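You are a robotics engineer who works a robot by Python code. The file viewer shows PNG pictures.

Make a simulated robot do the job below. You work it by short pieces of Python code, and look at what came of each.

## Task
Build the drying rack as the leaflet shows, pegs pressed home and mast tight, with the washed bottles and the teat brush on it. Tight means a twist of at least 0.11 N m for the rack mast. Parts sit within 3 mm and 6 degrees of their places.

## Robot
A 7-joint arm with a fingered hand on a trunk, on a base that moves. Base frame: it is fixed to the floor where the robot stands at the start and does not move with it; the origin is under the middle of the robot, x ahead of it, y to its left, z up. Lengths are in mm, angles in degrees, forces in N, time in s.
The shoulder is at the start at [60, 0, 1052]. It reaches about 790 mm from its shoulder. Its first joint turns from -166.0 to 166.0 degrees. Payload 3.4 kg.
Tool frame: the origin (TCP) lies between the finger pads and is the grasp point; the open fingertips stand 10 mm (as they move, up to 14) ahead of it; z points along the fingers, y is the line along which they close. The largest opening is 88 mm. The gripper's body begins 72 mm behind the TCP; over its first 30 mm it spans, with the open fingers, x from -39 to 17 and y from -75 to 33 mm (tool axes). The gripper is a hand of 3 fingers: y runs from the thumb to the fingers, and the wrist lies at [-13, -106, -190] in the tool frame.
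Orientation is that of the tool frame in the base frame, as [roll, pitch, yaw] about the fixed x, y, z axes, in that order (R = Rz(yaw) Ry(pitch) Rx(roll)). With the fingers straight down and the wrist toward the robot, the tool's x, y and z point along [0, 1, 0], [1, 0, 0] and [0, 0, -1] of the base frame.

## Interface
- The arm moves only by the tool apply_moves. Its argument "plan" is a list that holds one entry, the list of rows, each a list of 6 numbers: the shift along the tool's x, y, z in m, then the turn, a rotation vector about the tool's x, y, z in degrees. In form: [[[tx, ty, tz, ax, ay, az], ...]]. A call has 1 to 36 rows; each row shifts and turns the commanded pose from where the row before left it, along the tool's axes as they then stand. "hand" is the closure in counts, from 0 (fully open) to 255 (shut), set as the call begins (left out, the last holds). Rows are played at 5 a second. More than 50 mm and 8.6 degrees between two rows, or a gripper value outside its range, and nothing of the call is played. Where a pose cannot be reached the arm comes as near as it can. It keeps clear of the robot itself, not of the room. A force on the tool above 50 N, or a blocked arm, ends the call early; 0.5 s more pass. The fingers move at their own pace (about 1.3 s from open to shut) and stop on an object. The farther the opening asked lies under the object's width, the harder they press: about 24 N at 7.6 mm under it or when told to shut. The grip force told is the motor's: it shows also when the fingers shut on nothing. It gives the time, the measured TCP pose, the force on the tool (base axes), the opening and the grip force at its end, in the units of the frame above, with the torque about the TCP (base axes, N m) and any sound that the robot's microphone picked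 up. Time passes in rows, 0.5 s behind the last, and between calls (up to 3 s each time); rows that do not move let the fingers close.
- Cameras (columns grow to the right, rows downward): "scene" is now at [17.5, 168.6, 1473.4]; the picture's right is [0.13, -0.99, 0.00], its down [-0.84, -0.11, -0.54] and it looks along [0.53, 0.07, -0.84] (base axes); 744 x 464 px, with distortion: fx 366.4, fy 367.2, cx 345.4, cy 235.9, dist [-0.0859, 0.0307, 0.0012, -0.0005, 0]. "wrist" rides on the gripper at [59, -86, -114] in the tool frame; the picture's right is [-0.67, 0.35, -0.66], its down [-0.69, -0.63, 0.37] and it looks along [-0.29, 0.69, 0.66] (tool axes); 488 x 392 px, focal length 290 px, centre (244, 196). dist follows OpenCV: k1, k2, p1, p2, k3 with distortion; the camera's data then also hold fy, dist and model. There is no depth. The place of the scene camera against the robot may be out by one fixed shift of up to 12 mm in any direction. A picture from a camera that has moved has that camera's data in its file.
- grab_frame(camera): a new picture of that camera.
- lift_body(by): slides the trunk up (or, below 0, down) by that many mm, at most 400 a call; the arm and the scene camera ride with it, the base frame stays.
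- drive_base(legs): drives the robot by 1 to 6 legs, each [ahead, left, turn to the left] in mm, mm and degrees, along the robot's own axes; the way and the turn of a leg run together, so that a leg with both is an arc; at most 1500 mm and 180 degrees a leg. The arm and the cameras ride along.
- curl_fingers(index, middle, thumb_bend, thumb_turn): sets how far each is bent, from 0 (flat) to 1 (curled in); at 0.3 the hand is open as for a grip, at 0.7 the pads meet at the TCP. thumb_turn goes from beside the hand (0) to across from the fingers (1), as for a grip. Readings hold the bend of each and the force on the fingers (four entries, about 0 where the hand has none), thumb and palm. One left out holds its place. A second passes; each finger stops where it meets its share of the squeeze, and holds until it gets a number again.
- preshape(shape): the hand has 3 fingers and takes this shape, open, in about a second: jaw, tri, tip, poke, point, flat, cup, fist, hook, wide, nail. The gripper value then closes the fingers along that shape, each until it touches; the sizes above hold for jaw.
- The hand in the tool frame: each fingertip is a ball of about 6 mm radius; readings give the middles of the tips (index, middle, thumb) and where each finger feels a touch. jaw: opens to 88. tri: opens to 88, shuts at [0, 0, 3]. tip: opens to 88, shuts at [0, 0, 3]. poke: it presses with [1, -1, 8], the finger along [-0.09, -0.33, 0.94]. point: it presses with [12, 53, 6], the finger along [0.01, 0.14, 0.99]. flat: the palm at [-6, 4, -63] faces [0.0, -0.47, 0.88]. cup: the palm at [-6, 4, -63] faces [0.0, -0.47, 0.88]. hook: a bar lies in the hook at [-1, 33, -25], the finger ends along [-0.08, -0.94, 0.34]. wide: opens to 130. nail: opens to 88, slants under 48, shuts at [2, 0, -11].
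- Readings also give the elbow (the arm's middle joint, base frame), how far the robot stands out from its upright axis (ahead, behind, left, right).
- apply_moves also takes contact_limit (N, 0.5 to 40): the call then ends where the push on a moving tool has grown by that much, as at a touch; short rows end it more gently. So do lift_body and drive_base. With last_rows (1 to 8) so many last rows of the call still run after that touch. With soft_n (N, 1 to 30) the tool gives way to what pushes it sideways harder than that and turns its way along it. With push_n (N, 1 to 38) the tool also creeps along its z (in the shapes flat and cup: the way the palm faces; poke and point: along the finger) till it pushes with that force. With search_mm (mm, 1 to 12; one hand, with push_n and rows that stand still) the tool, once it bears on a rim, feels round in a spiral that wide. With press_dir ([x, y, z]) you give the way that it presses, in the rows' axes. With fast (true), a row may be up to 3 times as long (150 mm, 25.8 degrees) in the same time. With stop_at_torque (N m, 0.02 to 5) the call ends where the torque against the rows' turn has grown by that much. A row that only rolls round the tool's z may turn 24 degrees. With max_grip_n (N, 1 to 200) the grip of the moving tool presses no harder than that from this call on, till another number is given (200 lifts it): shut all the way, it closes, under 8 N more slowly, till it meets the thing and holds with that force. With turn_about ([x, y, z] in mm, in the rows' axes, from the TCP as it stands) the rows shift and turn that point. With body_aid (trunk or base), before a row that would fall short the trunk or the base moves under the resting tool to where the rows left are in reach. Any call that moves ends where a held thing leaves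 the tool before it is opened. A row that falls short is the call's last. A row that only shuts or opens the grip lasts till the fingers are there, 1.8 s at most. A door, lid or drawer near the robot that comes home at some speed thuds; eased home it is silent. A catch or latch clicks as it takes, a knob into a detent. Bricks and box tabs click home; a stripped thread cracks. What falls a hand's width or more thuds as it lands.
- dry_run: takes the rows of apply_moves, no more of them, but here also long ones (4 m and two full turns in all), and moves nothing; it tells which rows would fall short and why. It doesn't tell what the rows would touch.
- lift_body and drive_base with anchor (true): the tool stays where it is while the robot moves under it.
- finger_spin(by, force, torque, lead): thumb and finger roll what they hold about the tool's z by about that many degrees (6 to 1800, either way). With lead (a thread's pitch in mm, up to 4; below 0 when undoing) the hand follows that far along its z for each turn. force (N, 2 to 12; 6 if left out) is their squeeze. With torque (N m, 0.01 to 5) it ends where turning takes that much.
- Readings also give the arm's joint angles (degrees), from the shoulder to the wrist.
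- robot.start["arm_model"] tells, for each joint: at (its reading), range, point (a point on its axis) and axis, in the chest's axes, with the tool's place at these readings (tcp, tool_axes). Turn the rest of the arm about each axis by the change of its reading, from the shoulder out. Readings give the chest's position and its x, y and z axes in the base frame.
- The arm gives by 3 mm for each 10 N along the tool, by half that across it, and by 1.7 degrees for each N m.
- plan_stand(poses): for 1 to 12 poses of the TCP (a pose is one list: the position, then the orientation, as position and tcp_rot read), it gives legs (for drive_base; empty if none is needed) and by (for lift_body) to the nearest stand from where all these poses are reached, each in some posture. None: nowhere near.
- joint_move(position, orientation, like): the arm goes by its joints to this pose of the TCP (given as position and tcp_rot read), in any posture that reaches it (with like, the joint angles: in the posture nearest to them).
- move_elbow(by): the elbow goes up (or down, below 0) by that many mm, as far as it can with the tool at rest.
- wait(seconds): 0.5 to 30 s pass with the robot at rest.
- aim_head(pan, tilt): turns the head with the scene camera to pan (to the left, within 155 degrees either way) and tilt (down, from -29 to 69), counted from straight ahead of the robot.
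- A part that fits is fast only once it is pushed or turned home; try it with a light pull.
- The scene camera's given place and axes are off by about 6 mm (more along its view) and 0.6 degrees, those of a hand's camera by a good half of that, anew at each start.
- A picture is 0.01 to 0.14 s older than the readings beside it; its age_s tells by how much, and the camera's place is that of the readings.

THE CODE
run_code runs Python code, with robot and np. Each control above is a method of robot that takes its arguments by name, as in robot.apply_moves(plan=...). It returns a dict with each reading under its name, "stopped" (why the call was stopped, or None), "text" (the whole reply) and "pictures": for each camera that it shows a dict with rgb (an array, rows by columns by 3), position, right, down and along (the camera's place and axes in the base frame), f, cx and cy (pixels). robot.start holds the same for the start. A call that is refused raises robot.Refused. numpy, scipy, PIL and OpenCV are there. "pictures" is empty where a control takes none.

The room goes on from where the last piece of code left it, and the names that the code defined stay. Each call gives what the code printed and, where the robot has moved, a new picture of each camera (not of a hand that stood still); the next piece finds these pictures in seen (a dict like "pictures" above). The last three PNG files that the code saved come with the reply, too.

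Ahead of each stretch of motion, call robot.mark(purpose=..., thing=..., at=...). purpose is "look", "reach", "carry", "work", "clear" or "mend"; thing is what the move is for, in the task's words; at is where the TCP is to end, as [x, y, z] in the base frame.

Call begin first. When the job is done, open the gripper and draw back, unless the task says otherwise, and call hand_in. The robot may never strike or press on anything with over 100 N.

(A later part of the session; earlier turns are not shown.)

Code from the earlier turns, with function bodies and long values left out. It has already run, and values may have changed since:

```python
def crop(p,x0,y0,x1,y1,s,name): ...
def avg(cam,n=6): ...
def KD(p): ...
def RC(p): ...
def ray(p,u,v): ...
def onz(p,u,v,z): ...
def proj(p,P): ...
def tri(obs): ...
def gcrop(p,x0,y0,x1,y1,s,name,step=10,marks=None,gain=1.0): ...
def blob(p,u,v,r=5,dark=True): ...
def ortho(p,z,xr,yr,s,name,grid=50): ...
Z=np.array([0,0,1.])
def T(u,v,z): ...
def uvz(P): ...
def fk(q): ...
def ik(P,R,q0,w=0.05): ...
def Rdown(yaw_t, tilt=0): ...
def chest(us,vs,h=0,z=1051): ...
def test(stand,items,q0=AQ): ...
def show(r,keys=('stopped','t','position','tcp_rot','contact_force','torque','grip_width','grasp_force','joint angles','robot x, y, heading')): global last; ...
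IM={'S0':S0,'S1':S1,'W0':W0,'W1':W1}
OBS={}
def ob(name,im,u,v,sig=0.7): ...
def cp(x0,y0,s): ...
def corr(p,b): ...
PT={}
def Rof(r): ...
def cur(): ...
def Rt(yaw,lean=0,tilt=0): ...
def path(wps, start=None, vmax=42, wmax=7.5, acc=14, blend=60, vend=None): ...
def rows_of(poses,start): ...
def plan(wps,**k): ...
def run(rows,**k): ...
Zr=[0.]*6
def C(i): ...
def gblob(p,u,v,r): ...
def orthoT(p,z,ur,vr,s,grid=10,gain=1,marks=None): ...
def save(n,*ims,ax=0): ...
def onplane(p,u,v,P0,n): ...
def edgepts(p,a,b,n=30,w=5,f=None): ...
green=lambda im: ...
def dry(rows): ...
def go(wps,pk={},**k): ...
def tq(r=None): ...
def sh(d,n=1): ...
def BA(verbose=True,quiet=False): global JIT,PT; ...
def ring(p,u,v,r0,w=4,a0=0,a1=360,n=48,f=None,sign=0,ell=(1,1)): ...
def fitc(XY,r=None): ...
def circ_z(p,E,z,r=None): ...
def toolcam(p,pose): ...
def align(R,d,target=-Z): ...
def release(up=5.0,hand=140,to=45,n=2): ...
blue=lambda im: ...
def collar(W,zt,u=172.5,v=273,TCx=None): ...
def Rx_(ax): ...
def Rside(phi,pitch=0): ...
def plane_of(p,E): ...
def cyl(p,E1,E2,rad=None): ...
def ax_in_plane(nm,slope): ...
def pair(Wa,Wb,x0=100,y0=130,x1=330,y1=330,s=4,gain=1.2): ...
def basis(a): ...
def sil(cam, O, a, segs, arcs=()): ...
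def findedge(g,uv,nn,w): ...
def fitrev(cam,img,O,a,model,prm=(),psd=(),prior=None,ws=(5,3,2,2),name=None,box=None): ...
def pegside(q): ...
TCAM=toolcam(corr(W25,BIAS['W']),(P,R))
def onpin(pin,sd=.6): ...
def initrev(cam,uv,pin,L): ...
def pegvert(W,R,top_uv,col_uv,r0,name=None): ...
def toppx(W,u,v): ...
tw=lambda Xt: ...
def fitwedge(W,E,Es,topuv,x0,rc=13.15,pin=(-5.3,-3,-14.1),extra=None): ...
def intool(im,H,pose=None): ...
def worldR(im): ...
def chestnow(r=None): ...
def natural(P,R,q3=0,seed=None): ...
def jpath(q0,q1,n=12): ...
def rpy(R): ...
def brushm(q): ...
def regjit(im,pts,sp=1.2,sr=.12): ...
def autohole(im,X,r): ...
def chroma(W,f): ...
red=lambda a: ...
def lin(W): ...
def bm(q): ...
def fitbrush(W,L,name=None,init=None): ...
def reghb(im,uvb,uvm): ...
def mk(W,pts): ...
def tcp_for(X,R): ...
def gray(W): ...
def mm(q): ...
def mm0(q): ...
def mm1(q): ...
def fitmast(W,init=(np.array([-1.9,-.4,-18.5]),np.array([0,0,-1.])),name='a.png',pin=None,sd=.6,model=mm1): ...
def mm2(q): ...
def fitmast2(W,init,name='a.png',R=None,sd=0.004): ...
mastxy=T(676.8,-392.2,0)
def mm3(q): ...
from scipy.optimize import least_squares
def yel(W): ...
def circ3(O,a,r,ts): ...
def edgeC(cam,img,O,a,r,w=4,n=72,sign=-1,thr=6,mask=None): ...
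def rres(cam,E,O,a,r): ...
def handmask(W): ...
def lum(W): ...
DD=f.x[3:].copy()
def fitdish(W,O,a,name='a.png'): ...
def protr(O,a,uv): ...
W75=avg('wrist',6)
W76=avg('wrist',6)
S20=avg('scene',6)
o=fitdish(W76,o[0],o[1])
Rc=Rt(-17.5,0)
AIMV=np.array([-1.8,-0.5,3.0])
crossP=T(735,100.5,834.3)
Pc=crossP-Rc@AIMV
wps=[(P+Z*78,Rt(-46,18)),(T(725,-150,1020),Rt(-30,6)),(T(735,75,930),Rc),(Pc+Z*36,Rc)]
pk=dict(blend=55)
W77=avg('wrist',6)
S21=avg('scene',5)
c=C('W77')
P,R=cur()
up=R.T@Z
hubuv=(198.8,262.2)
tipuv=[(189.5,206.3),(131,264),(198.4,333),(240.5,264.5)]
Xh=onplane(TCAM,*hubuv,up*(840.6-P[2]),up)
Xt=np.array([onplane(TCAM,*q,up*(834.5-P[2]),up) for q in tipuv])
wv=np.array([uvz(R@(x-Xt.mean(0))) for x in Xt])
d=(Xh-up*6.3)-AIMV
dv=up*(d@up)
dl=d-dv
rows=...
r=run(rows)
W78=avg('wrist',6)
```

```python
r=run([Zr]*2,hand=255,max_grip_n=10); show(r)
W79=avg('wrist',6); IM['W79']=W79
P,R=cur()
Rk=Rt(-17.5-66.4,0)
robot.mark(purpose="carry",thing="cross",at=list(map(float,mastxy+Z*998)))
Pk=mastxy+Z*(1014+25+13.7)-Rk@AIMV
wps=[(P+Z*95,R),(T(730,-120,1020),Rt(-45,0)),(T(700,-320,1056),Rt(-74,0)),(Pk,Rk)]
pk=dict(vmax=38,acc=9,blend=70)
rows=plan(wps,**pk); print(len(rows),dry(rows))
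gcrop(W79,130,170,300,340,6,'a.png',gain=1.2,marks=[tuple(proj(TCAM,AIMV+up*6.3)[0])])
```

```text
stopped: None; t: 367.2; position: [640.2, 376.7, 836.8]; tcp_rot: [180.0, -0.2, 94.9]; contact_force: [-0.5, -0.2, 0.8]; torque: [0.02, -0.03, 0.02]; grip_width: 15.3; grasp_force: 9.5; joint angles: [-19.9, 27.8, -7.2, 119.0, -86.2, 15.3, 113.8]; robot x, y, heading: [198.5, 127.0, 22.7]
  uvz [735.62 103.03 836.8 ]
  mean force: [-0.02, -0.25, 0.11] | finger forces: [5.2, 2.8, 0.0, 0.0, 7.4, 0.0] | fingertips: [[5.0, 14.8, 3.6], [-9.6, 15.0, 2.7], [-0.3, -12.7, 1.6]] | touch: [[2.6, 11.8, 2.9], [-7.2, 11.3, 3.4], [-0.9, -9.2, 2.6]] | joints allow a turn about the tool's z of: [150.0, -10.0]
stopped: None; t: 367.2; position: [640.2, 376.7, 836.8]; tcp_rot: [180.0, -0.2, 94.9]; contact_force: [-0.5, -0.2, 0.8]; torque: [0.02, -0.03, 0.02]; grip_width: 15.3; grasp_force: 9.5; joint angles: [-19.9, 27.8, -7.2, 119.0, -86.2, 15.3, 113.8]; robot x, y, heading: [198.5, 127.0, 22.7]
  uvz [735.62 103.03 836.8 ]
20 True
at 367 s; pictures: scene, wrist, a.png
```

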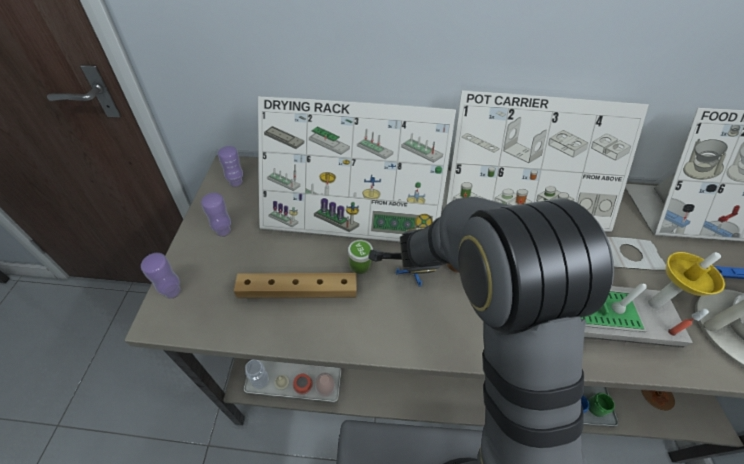

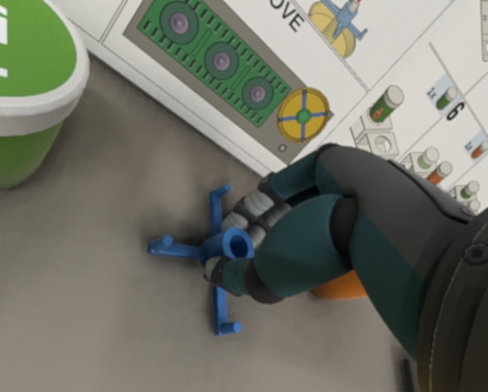

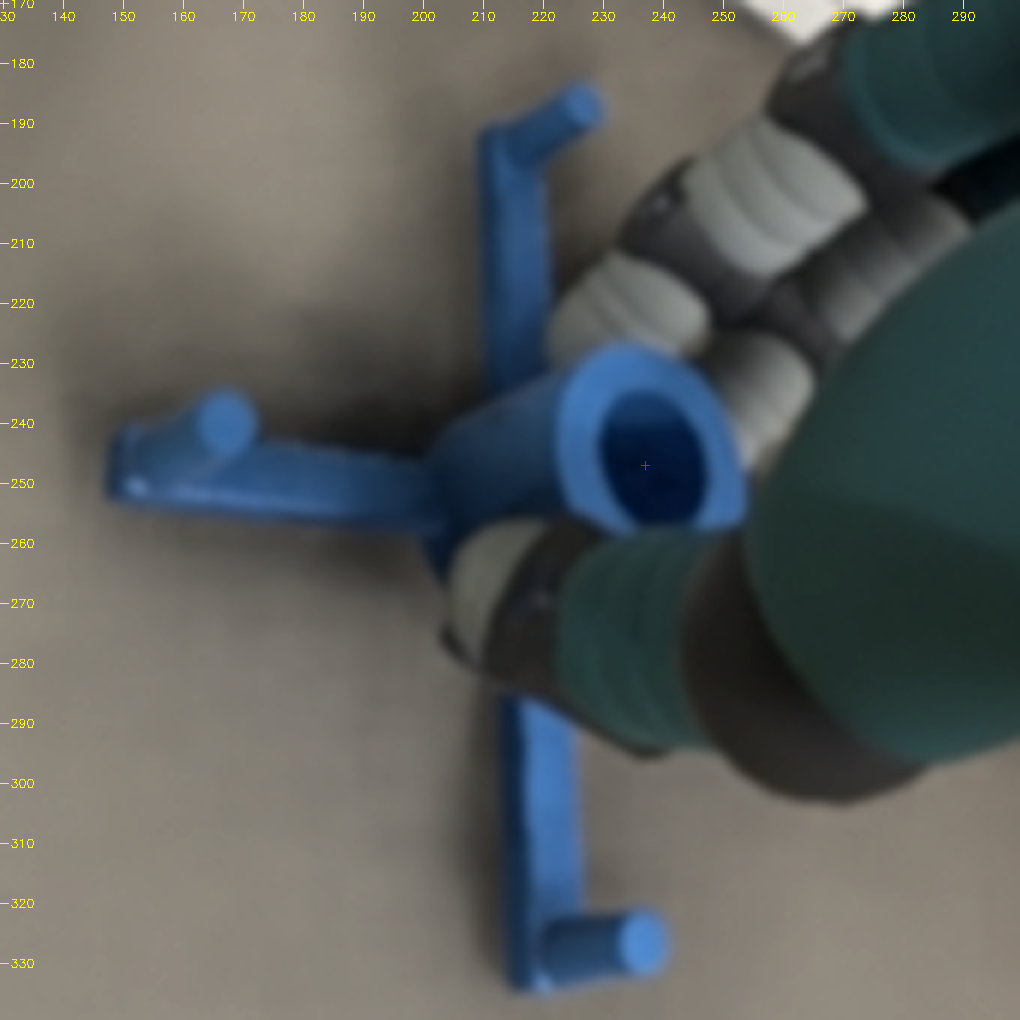

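```python
from scipy.spatial.transform import Rotation as Rot
# cross frame: origin hub top, z up, x toward tip 0 (tips counter-clockwise seen from above)
CM=np.array([[0,0,0],[38.75,0,-6.1],[0,38.75,-6.1],[-38.75,0,-6.1]])
def fitcross(uvs,O0,R0,prior=None):
    def res(x):
        Rr=Rot.from_rotvec(x[3:]).as_matrix()@R0
        r=(proj(TCAM,x[:3]+CM@Rr.T)-np.array(uvs)).ravel()/.3
        return np.r_[r,prior(x[:3],Rr)] if prior else r
    f=least_squares(res,np.r_[O0,0,0,0]); return f.x[:3],Rot.from_rotvec(f.x[3:]).as_matrix()@R0,np.round(f.fun,1)
ex=(Xt[0]-Xt.mean(0)); ex/=np.linalg.norm(ex); R0=np.c_[ex,np.cross(up,ex),up]
def rep(O,Rx):
    P,R=cur(); w=uvz(R@Rx[:,0]); print('O',O,'tilt',np.degrees(np.arccos((R@Rx[:,2])[2])),np.round(uvz(R@Rx[:,2]),3),'arm angle',np.degrees(np.arctan2(w[1],w[0])))
O,Rx,e=fitcross([(236.6,247),(221.7,186.6),(164.8,247.2),(239.2,326.7)],AIMV+up*6.3,R0); rep(O,Rx); print(e)
O,Rx,e=fitcross([(238.5,246.7),(226.7,187),(167.5,240.2),(237,326.7)],AIMV+up*6.3,R0); rep(O,Rx); print(e)
w=uvz(R@Rx[:,0]); ang=np.degrees(np.arctan2(w[1],w[0]))
Rk=Rt(-17.5+(43.2-90-ang),0); print(43.2-90-ang)
Pk=mastxy+Z*(1014+25)-Rk@(O-Rx[:,2]*20)
wps=[(P+Z*95,R),(T(730,-120,1020),Rt(-45,0)),(T(700,-320,1056),Rt(-72,0)),(Pk,Rk)]
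r=go(wps,pk); show(r)
W80=avg('wrist',6); IM['W80']=W80
gcrop(W80,130,170,300,340,6,'a.png',gain=1.2,marks=[tuple(p) for p in proj(TCAM,O+CM@Rx.T)]+[tuple(proj(C('W80'),mastxy+Z*1014)[0])])
```

```text
O [-2.26  0.25 -2.11] tilt 0.3156044836719328 [ 0.01 -0.    1.  ] arm angle 19.869675402567992
[ 0.4  0.7 -0.2 -0.1 -0.2 -0.2  0.  -0.3]
O [-2.69  0.7  -2.99] tilt 1.4565680713266276 [ 0.01 -0.02  1.  ] arm angle 15.79800344449759
[ 0.4 -0.1 -0.1  0.1 -0.   0.  -0.2 -0. ]
-62.598003444497586
stopped: None; t: 372.4; position: [778.4, -101.2, 1057.5]; tcp_rot: [179.8, 0.3, 32.5]; contact_force: [-0.1, -0.2, 0.1]; torque: [-0.05, -0.02, 0.02]; grip_width: 16.4; grasp_force: 9.6; joint angles: [33.4, 34.9, -15.5, 62.5, -15.4, 53.7, 42.1]; robot x, y, heading: [198.5, 127.0, 22.7]
  uvz [ 680.42 -391.38 1057.5 ]
  finger forces: [5.6, 4.3, 0.0, 0.0, 8.7, 0.0] | fingertips: [[5.2, 14.3, 2.6], [-9.6, 15.0, 2.7], [-0.3, -12.7, 1.6]] | touch: [[4.1, 10.8, 3.1], [-6.7, 11.0, 3.0], [0.0, -8.7, 2.3]] | joints allow a turn about the tool's z of: [30.0, -80.0]
stopped: None; t: 372.4; position: [778.4, -101.2, 1057.5]; tcp_rot: [179.8, 0.3, 32.5]; contact_force: [-0.1, -0.2, 0.1]; torque: [-0.05, -0.02, 0.02]; grip_width: 16.4; grasp_force: 9.6; joint angles: [33.4, 34.9, -15.5, 62.5, -15.4, 53.7, 42.1]; robot x, y, heading: [198.5, 127.0, 22.7]
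  uvz [ 680.42 -391.38 1057.5 ]
at 372 s; pictures: scene, wrist, a.png
```

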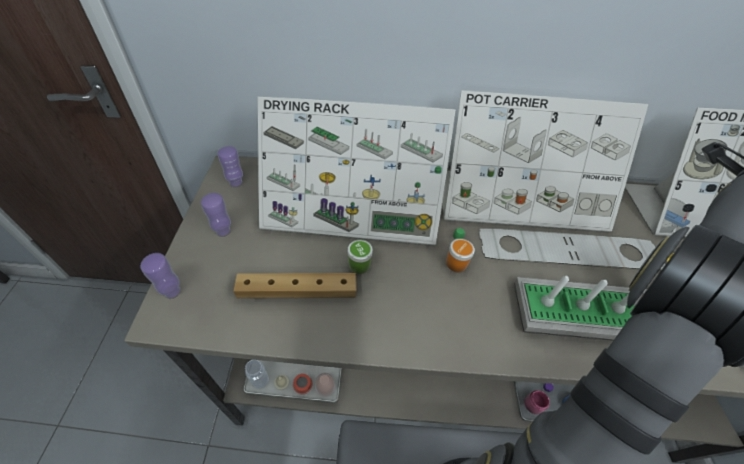

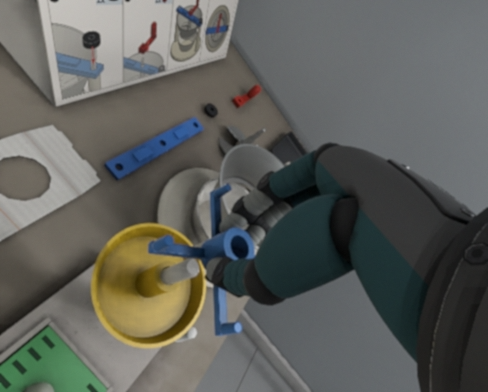

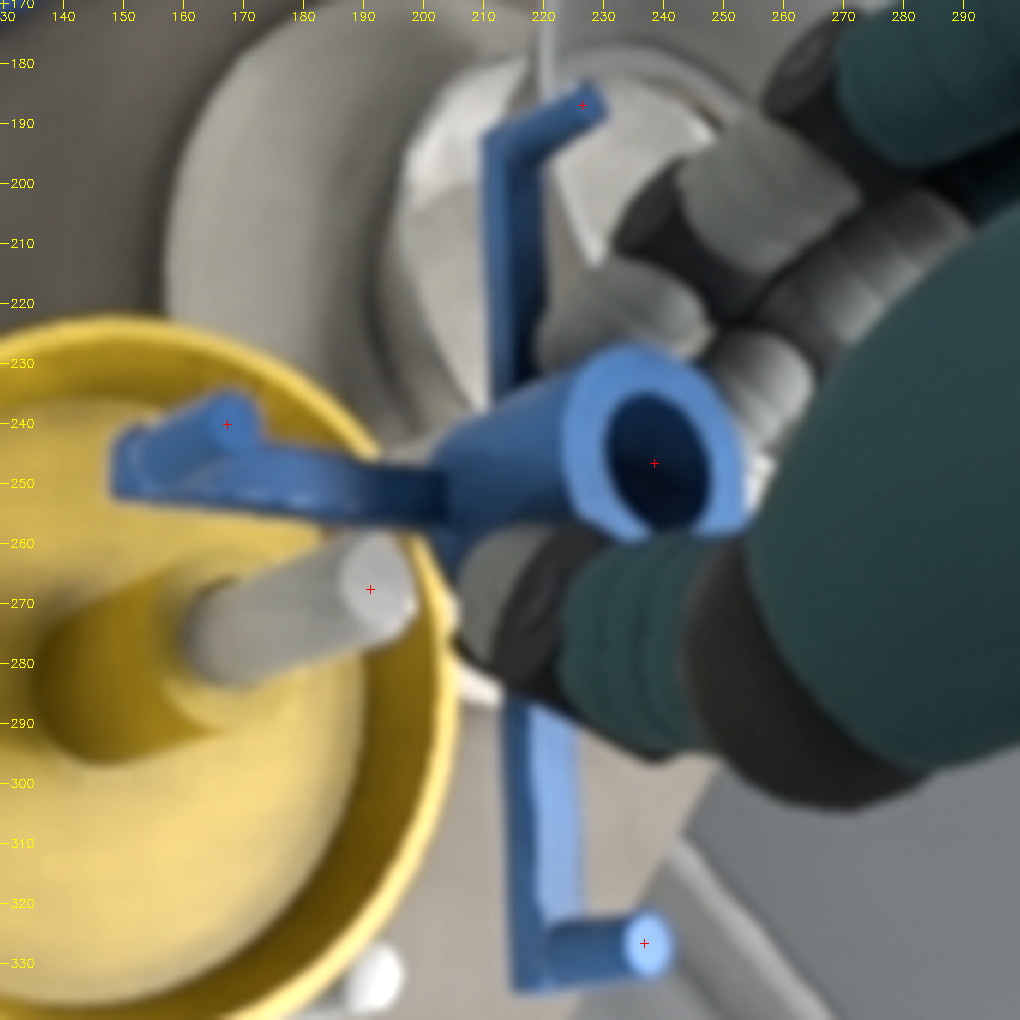

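```python
P,R=cur(); up=R.T@Z
O,Rx,e=fitcross([(239.2,246.5),(227.1,187),(168,240),(237.4,326.7)],O,Rx); rep(O,Rx); print(e)
Xm=onplane(TCAM,192.3,266.6,up*(1014-P[2]),up); print('mast top',Xm,uvz(P+R@Xm))
# dish rim as a depth check
Or=Xm-up*(32+DD[0])
Er=edgeC(TCAM,yel(W80),Or,up,DD[1],w=4,mask=handmask(W80))
f=least_squares(lambda x:rres(TCAM,Er,x,up,DD[1]),Or,loss='soft_l1',f_scale=.15); print('rim',f.x,uvz(P+R@f.x),np.median(abs(f.fun)),len(Er),'-> top',f.x+up*(32+DD[0]))
Bt=O-Rx[:,2]*20; print('hole bottom',Bt, 'offset',Xm-Bt)
gcrop(W80,80,210,220,355,7,'a.png',gain=1.1,marks=[tuple(p) for p in Er])
```

```text
O [-2.79  0.75 -3.28] tilt 1.0540109166999037 [-0.   -0.02  1.  ] arm angle -46.70848728494064
[-0.3  0.3  0.1 -0.1  0.  -0.1  0.2 -0.1]
mast top [-3.52  0.13 43.52] [ 676.78 -392.31 1014.  ]
rim [-2.7  -0.28 92.55] [ 677.29 -391.97  964.96] 0.1166274679604129 60 -> top [-2.97 -0.1  40.9 ]
hole bottom [-2.55  0.33 16.72] offset [-0.96 -0.2  26.8 ]
at 372 s; pictures: a.png
```

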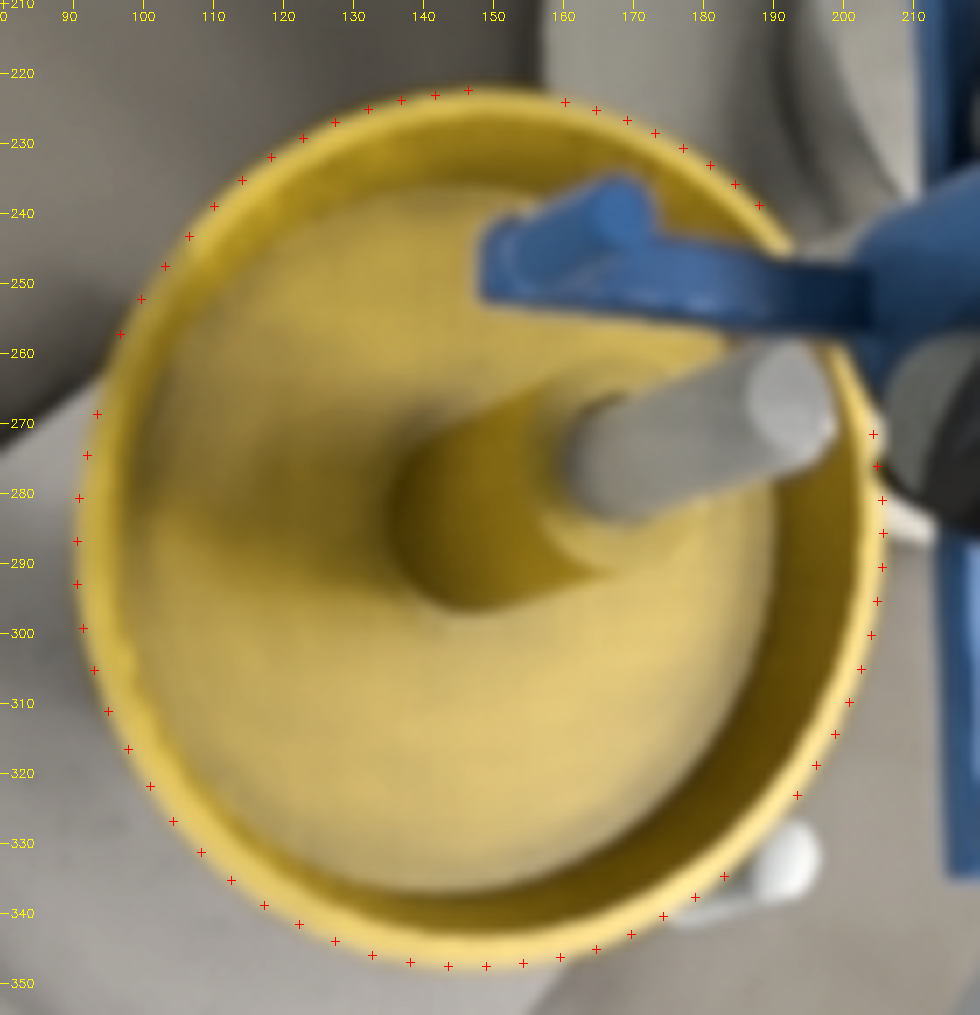

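```python
rows=[[-0.0008,-0.0003,0.008,0,0,0]]+sh(-Z*12,2)
r=run(rows)
r=run(sh(-Z*14,5)+sh(-Z*30,7),contact_limit=3.0); show(r)
W81=avg('wrist',6); IM['W81']=W81
gcrop(W81,130,170,300,340,6,'a.png',gain=1.2,marks=[tuple(p) for p in proj(TCAM,O+CM@Rx.T)])
```

```text
stopped: None; t: 373.3; position: [776.2, -101.6, 1038.1]; tcp_rot: [179.8, 0.3, 32.5]; contact_force: [0.3, -0.7, 0.0]; torque: [-0.03, -0.03, -0.01]; grip_width: 15.0; grasp_force: 9.5; joint angles: [32.8, 35.0, -15.9, 65.9, -16.0, 50.5, 43.4]; robot x, y, heading: [198.5, 127.0, 22.7]
  uvz [ 678.23 -390.91 1038.1 ]
  finger forces: [5.7, 3.7, 0.0, 0.0, 8.3, 0.0] | fingertips: [[5.2, 14.3, 2.6], [-9.4, 14.1, 2.6], [-0.9, -13.3, 2.9]] | touch: [[4.0, 11.6, 3.0], [-6.5, 10.6, 2.8], [0.2, -8.1, 3.0]] | joints allow a turn about the tool's z of: [40.0, -90.0]
stopped: stopped in row 12: the force on the tool changed by as much as was asked; the commanded pose now lies on the row's line, as far along as the tool got; t: 376.4; position: [776.4, -101.9, 998.9]; tcp_rot: [179.8, 0.3, 32.5]; contact_force: [-0.4, -0.7, 0.7]; torque: [-0.03, -0.01, -0.01]; grip_width: 15.1; grasp_force: 10.3; joint angles: [31.7, 36.4, -17.0, 71.3, -16.8, 44.3, 46.2]; robot x, y, heading: [198.5, 127.0, 22.7]
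  uvz [ 678.3  -391.26  998.9 ]
  finger forces: [5.9, 4.0, 0.1, 0.0, 8.6, 0.0] | fingertips: [[5.2, 14.3, 2.6], [-9.4, 14.1, 2.6], [-0.9, -13.3, 2.9]] | touch: [[4.2, 11.5, 3.0], [-6.5, 11.1, 3.5], [1.0, -8.9, 2.6]] | joints allow a turn about the tool's z of: [40.0, -90.0] | stopped in row 12: the force on the tool changed by as much as was asked; the commanded pose now lies on the row's line, as far along as the tool got
stopped: stopped in row 12: the force on the tool changed by as much as was asked; the commanded pose now lies on the row's line, as far along as the tool got; t: 376.4; position: [776.4, -101.9, 998.9]; tcp_rot: [179.8, 0.3, 32.5]; contact_force: [-0.4, -0.7, 0.7]; torque: [-0.03, -0.01, -0.01]; grip_width: 15.1; grasp_force: 10.3; joint angles: [31.7, 36.4, -17.0, 71.3, -16.8, 44.3, 46.2]; robot x, y, heading: [198.5, 127.0, 22.7]
  uvz [ 678.3  -391.26  998.9 ]
at 376 s; pictures: scene, wrist, a.png
```

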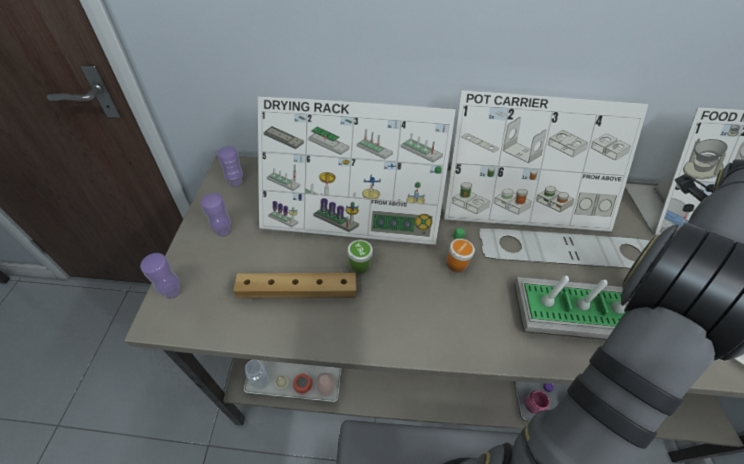

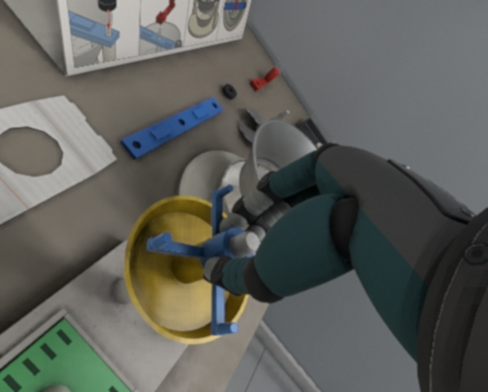

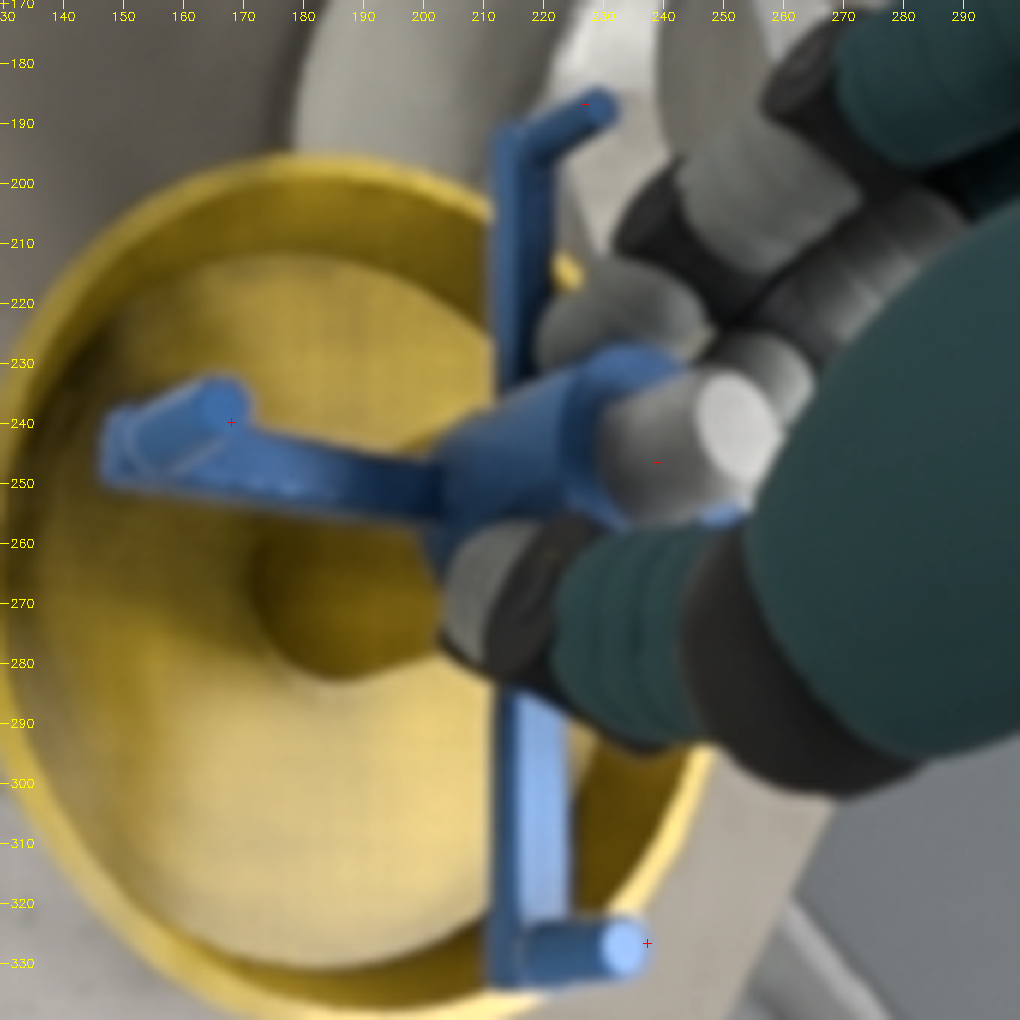

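```python
O,Rx,e=fitcross([(239.0,246.7),(229.2,187.5),(167,237.5),(233.5,327.2)],O,Rx); rep(O,Rx); print(e)
P,R=cur()
robot.mark(purpose="clear",thing="cross",at=list(map(float,P+Z*50)))
r=run([Zr]*2,hand=145,max_grip_n=200); show(r)
W82=avg('wrist',6); IM['W82']=W82
gcrop(W82,130,170,300,340,6,'a.png',gain=1.2,marks=[tuple(p) for p in proj(TCAM,O+CM@Rx.T)])
gcrop(S21,435,210,490,280,14,'b.png',gain=1.3,step=5) if False else gcrop(S20,435,210,490,280,14,'b.png',gain=1.3,step=5)
print(OBS['ktop'],uvz(PT['ktop']),uvz(PT['carrot']),uvz(PT['lf2BL']),uvz(PT['lfRB']),uvz(PT['cardL']),uvz(PT['lfRT']))
```

```text
O [-2.67  0.42 -3.13] tilt 0.35025386562111294 [-0.01  0.    1.  ] arm angle -48.96241063370686
[-1.5  0.9  0.6 -0.4  0.1 -0.3  0.8 -0.1]
stopped: None; t: 378.1; position: [776.5, -102.0, 998.9]; tcp_rot: [179.8, 0.3, 32.5]; contact_force: [0.0, 0.6, 0.3]; torque: [-0.07, -0.03, -0.03]; grip_width: 37.7; grasp_force: 0.0; joint angles: [31.7, 36.4, -17.0, 71.3, -16.9, 44.3, 46.2]; robot x, y, heading: [198.5, 127.0, 22.7]
  uvz [ 678.36 -391.39  998.9 ]
  mean force: [-0.04, 0.16, 0.43] | finger forces: [0.1, 0.1, 0.0, 0.0, 0.0, 0.0] | fingertips: [[5.1, 23.4, 2.9], [-9.5, 24.4, 3.8], [0.2, -26.1, 1.9]] | joints allow a turn about the tool's z of: [40.0, -90.0]
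stopped: None; t: 378.1; position: [776.5, -102.0, 998.9]; tcp_rot: [179.8, 0.3, 32.5]; contact_force: [0.0, 0.6, 0.3]; torque: [-0.07, -0.03, -0.03]; grip_width: 37.7; grasp_force: 0.0; joint angles: [31.7, 36.4, -17.0, 71.3, -16.9, 44.3, 46.2]; robot x, y, heading: [198.5, 127.0, 22.7]
  uvz [ 678.36 -391.39  998.9 ]
{'W11': (353.92857142857144, 319.92857142857144, 0.6), 'W1': (143.5, 115.7, 0.6), 'S1': (460.07142857142856, 230.21428571428572, 0.6)} [845.97  -8.79 839.63] [761.86   5.36 881.39] [894.   20.9 824.6] [820.45  46.66 815.61] [ 831.14 -130.65  821.98] [ 964.15   43.32 1082.76]
at 378 s; pictures: scene, wrist, a.png, b.png
```

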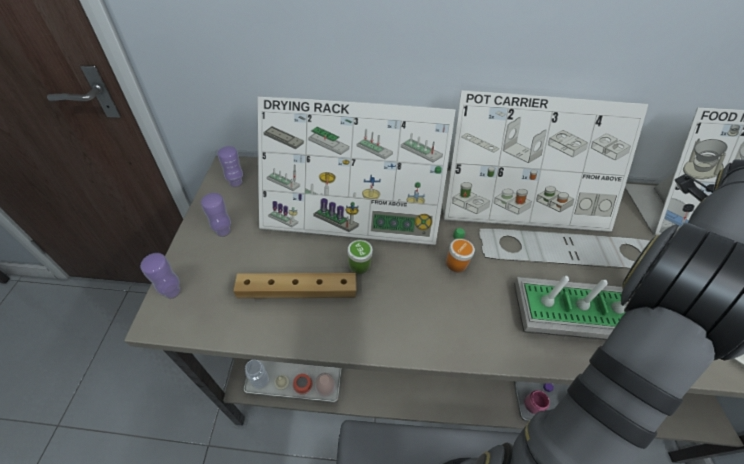

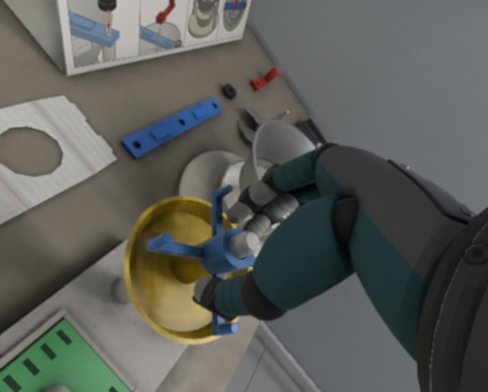

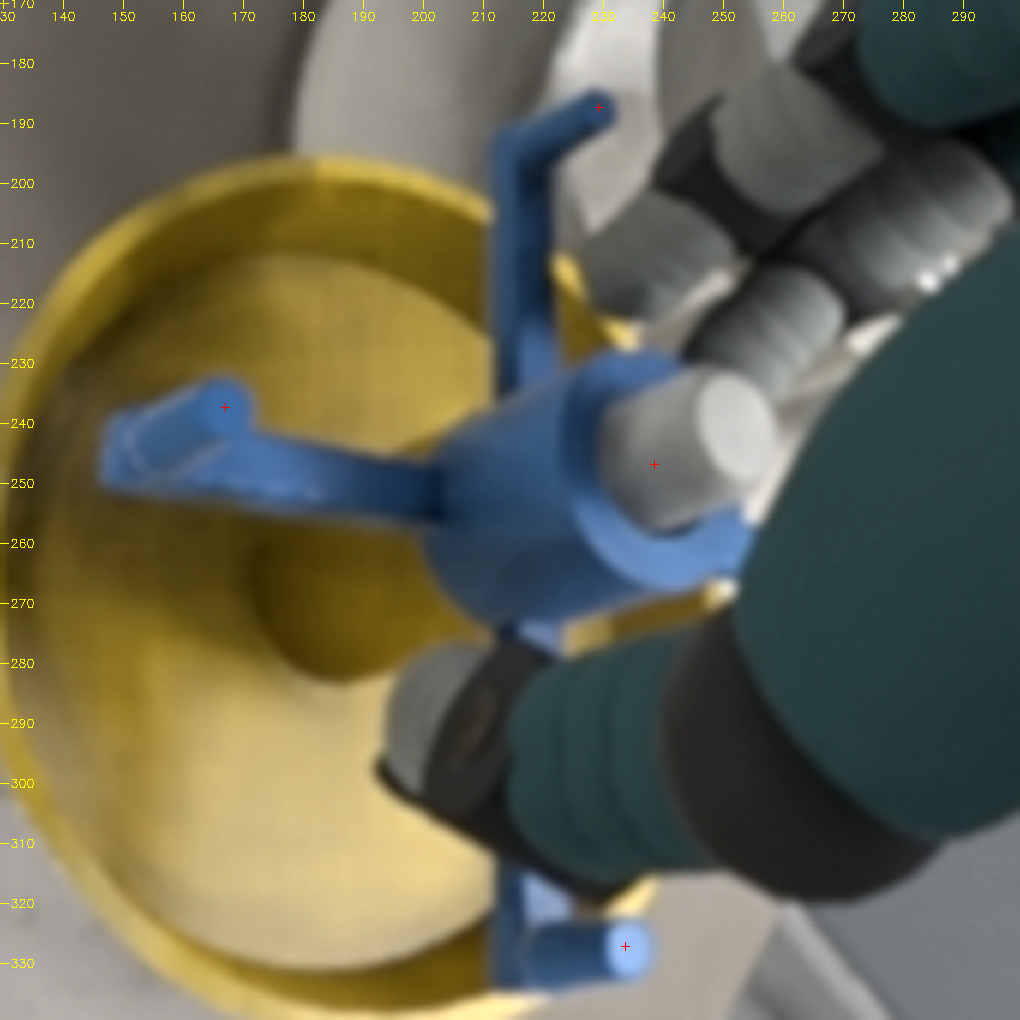

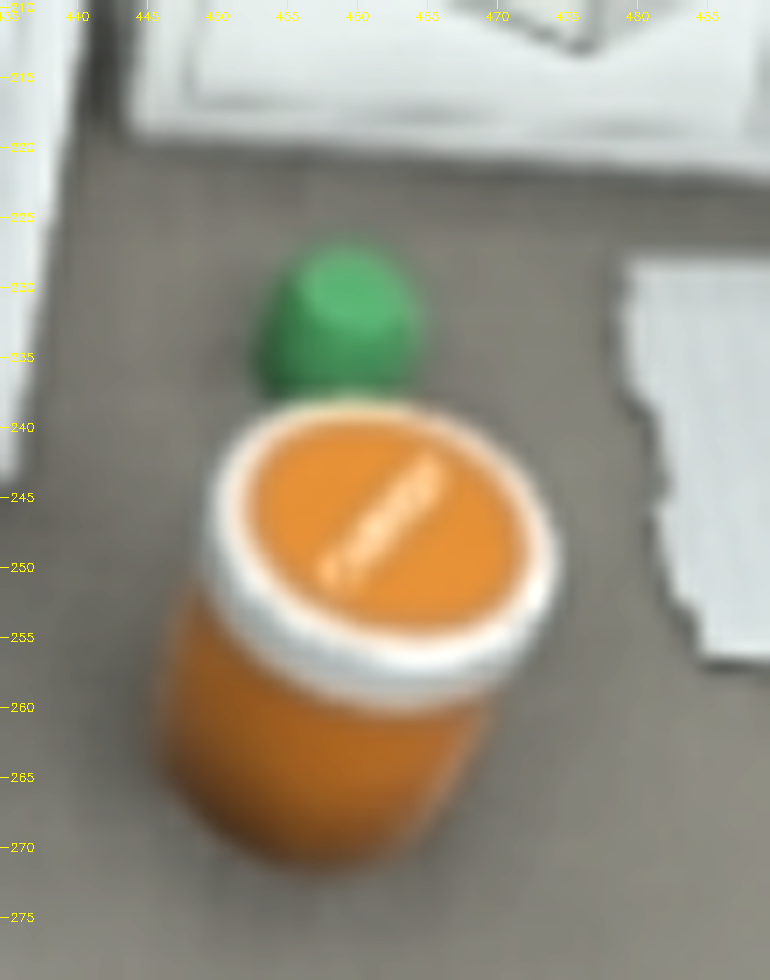

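```python
P,R=cur()
Rn=Rt(-25,0); Pn=T(845.8,-9,829)-Rn@AIMV
robot.mark(purpose="reach",thing="knob",at=list(map(float,Pn)))
wps=[(P+Z*48,R),(T(760,-230,1030),Rt(-52,0)),(T(838,-22,940),Rn),(Pn+Z*42,Rn)]
pk=dict(blend=50)
r=go(wps,pk); show(r)
W83=avg('wrist',6); IM['W83']=W83; S22=avg('scene',5); IM['S22']=S22
c=C('W83')
gcrop(W83,150,220,240,310,12,'a.png',gain=1.2,step=5,marks=[tuple(proj(c,PT['ktop'])[0])])
gcrop(S22,630,220,744,320,9,'b.png',gain=1.2)
```

```text
stopped: None; t: 382.3; position: [785.1, 318.7, 875.4]; tcp_rot: [179.9, -0.2, 87.3]; contact_force: [-0.6, 0.5, 0.1]; torque: [0.01, -0.01, 0.02]; grip_width: 38.1; grasp_force: 0.2; joint angles: [-4.5, 39.8, -8.4, 89.1, -29.0, 19.5, 49.8]; robot x, y, heading: [198.5, 127.0, 22.7]
  uvz [847.3  -6.  875.4]
  finger forces: [0.1, 0.0, 0.1, 0.1, 0.0, 0.1] | fingertips: [[4.5, 25.0, 2.8], [-9.5, 24.4, 3.8], [0.2, -26.1, 1.9]] | joints allow a turn about the tool's z of: [70.0, -100.0]
stopped: None; t: 382.3; position: [785.1, 318.7, 875.4]; tcp_rot: [179.9, -0.2, 87.3]; contact_force: [-0.6, 0.5, 0.1]; torque: [0.01, -0.01, 0.02]; grip_width: 38.1; grasp_force: 0.2; joint angles: [-4.5, 39.8, -8.4, 89.1, -29.0, 19.5, 49.8]; robot x, y, heading: [198.5, 127.0, 22.7]
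  uvz [847.3  -6.  875.4]
at 382 s; pictures: scene, wrist, a.png, b.png
```

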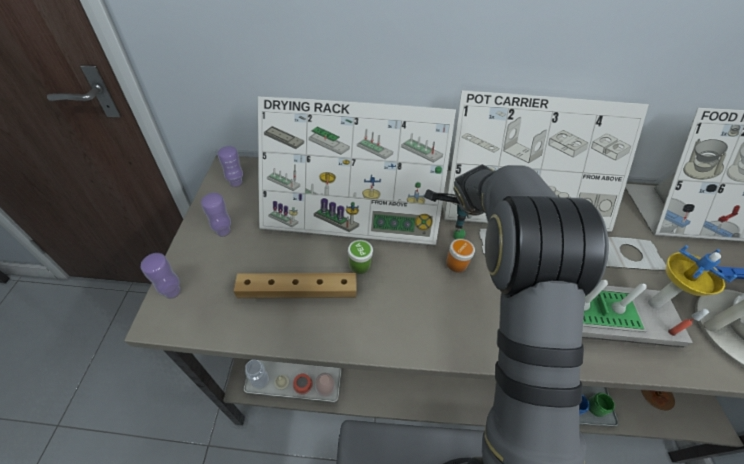

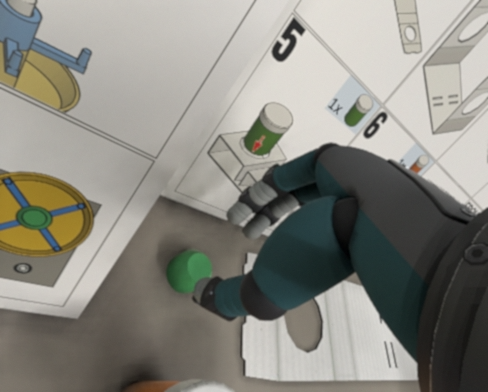

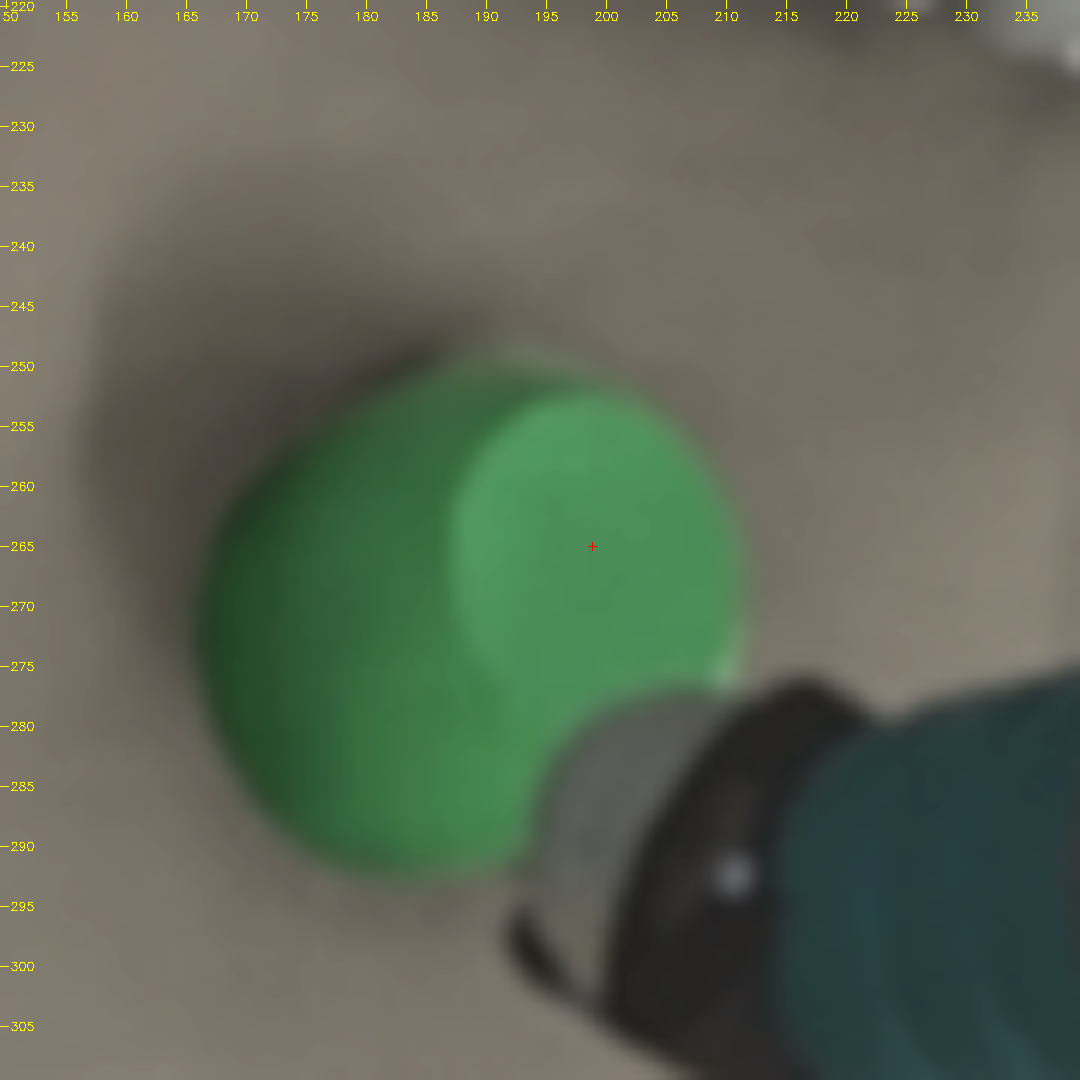

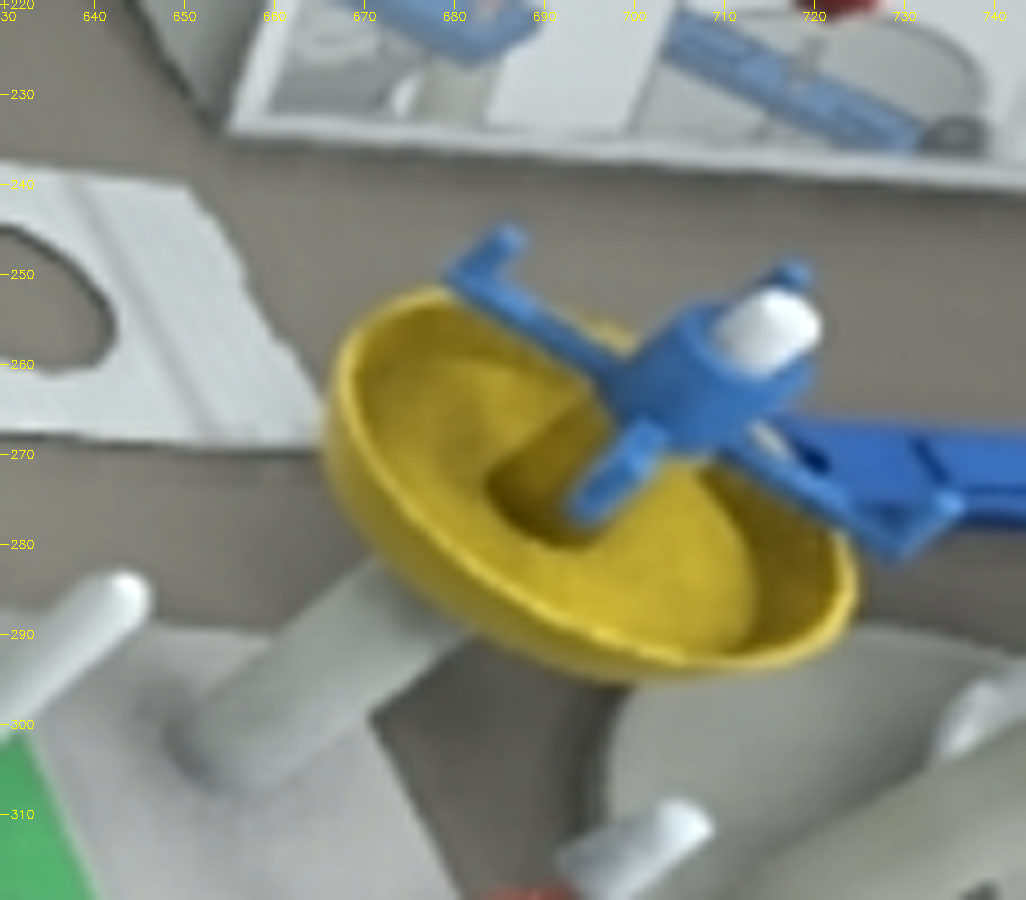

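```python
P,R=cur(); up=R.T@Z
Xk=onplane(TCAM,199.3,266.3,up*(839.6-P[2]),up); print(Xk,uvz(P+R@Xk))
g=W83['rgb'].astype(float); gr=g[...,1]-(g[...,0]+g[...,2])/2
def circpts(O,r,n=40): return proj(TCAM,circ3(O,up,r,np.linspace(0,6.283,n)))
mk=list(map(tuple,np.r_[circpts(Xk,8.4),circpts(Xk-up*19,12),circpts(Xk-up*6,12)]))
gcrop(W83,155,235,225,305,14,'a.png',gain=1.4,step=5,marks=mk)
gcrop(W77,370,0,430,45,16,'b.png',gain=1.0)
```

```text
[-4.44 -0.94 35.78] [844.66  -9.54 839.6 ]
at 382 s; pictures: a.png, b.png
```

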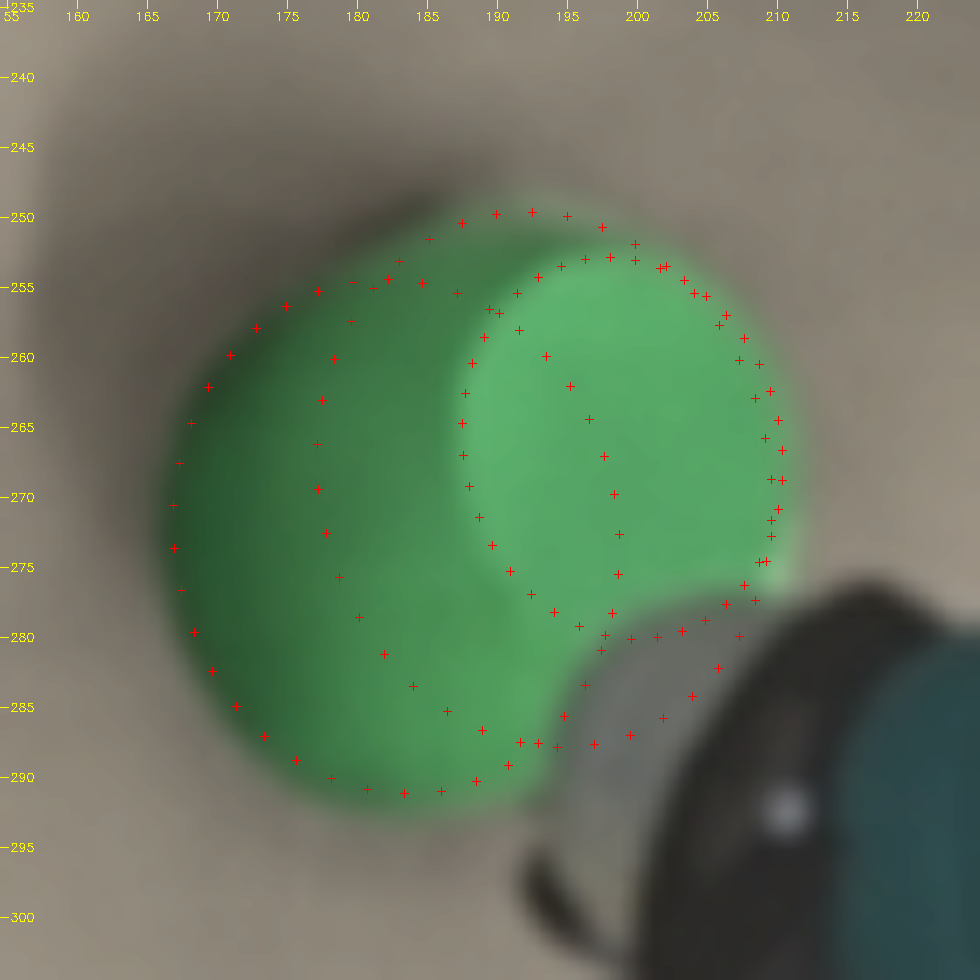

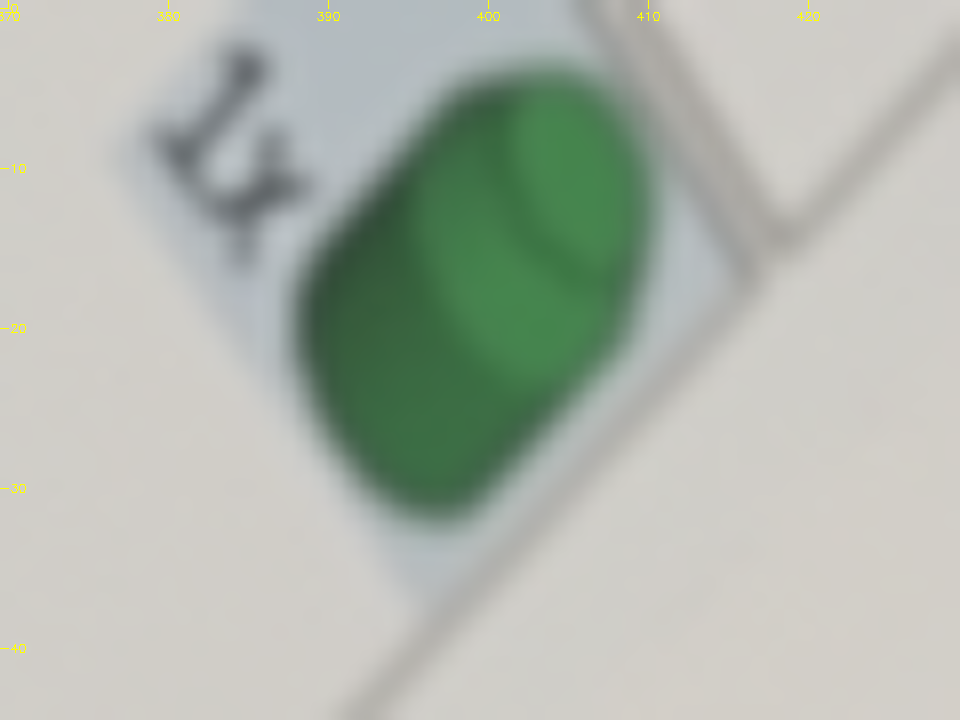

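```python
d=(Xk-up*11.0)-AIMV; print(d)
dv=up*(d@up); dl=d-dv
rows=[list((dl*.6+dv*.25)/1000)+[0,0,0],list((dl*.4+dv*.33)/1000)+[0,0,0],list(dv*.25/1000)+[0,0,0],list(dv*.12/1000)+[0,0,0],list(dv*.05/1000)+[0,0,0]]
r=run(rows,hand=138); show(r)
W84=avg('wrist',6); IM['W84']=W84
Xk2=AIMV+up*11
mk=list(map(tuple,np.r_[circpts(Xk2,8.8),circpts(Xk2-up*19,12.8)]))
gcrop(W84,180,200,280,300,10,'a.png',gain=1.4,step=5,marks=mk)
```

```text
[-2.68 -0.46 43.78]
stopped: None; t: 383.6; position: [784.2, 315.3, 832.8]; tcp_rot: [179.9, -0.2, 87.3]; contact_force: [0.1, -0.7, 0.2]; torque: [0.01, 0.02, 0.0]; grip_width: 40.0; grasp_force: 0.1; joint angles: [-6.9, 45.5, -12.2, 89.3, -29.7, 13.7, 53.4]; robot x, y, heading: [198.5, 127.0, 22.7]
  uvz [845.17  -8.8  832.8 ]
  finger forces: [0.0, 0.1, 0.0, 0.0, 0.1, 0.0] | fingertips: [[5.3, 26.0, 3.6], [-8.5, 26.6, 3.1], [0.2, -26.1, 1.9]] | joints allow a turn about the tool's z of: [70.0, -100.0]
stopped: None; t: 383.6; position: [784.2, 315.3, 832.8]; tcp_rot: [179.9, -0.2, 87.3]; contact_force: [0.1, -0.7, 0.2]; torque: [0.01, 0.02, 0.0]; grip_width: 40.0; grasp_force: 0.1; joint angles: [-6.9, 45.5, -12.2, 89.3, -29.7, 13.7, 53.4]; robot x, y, heading: [198.5, 127.0, 22.7]
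  uvz [845.17  -8.8  832.8 ]
at 384 s; pictures: scene, wrist, a.png
```

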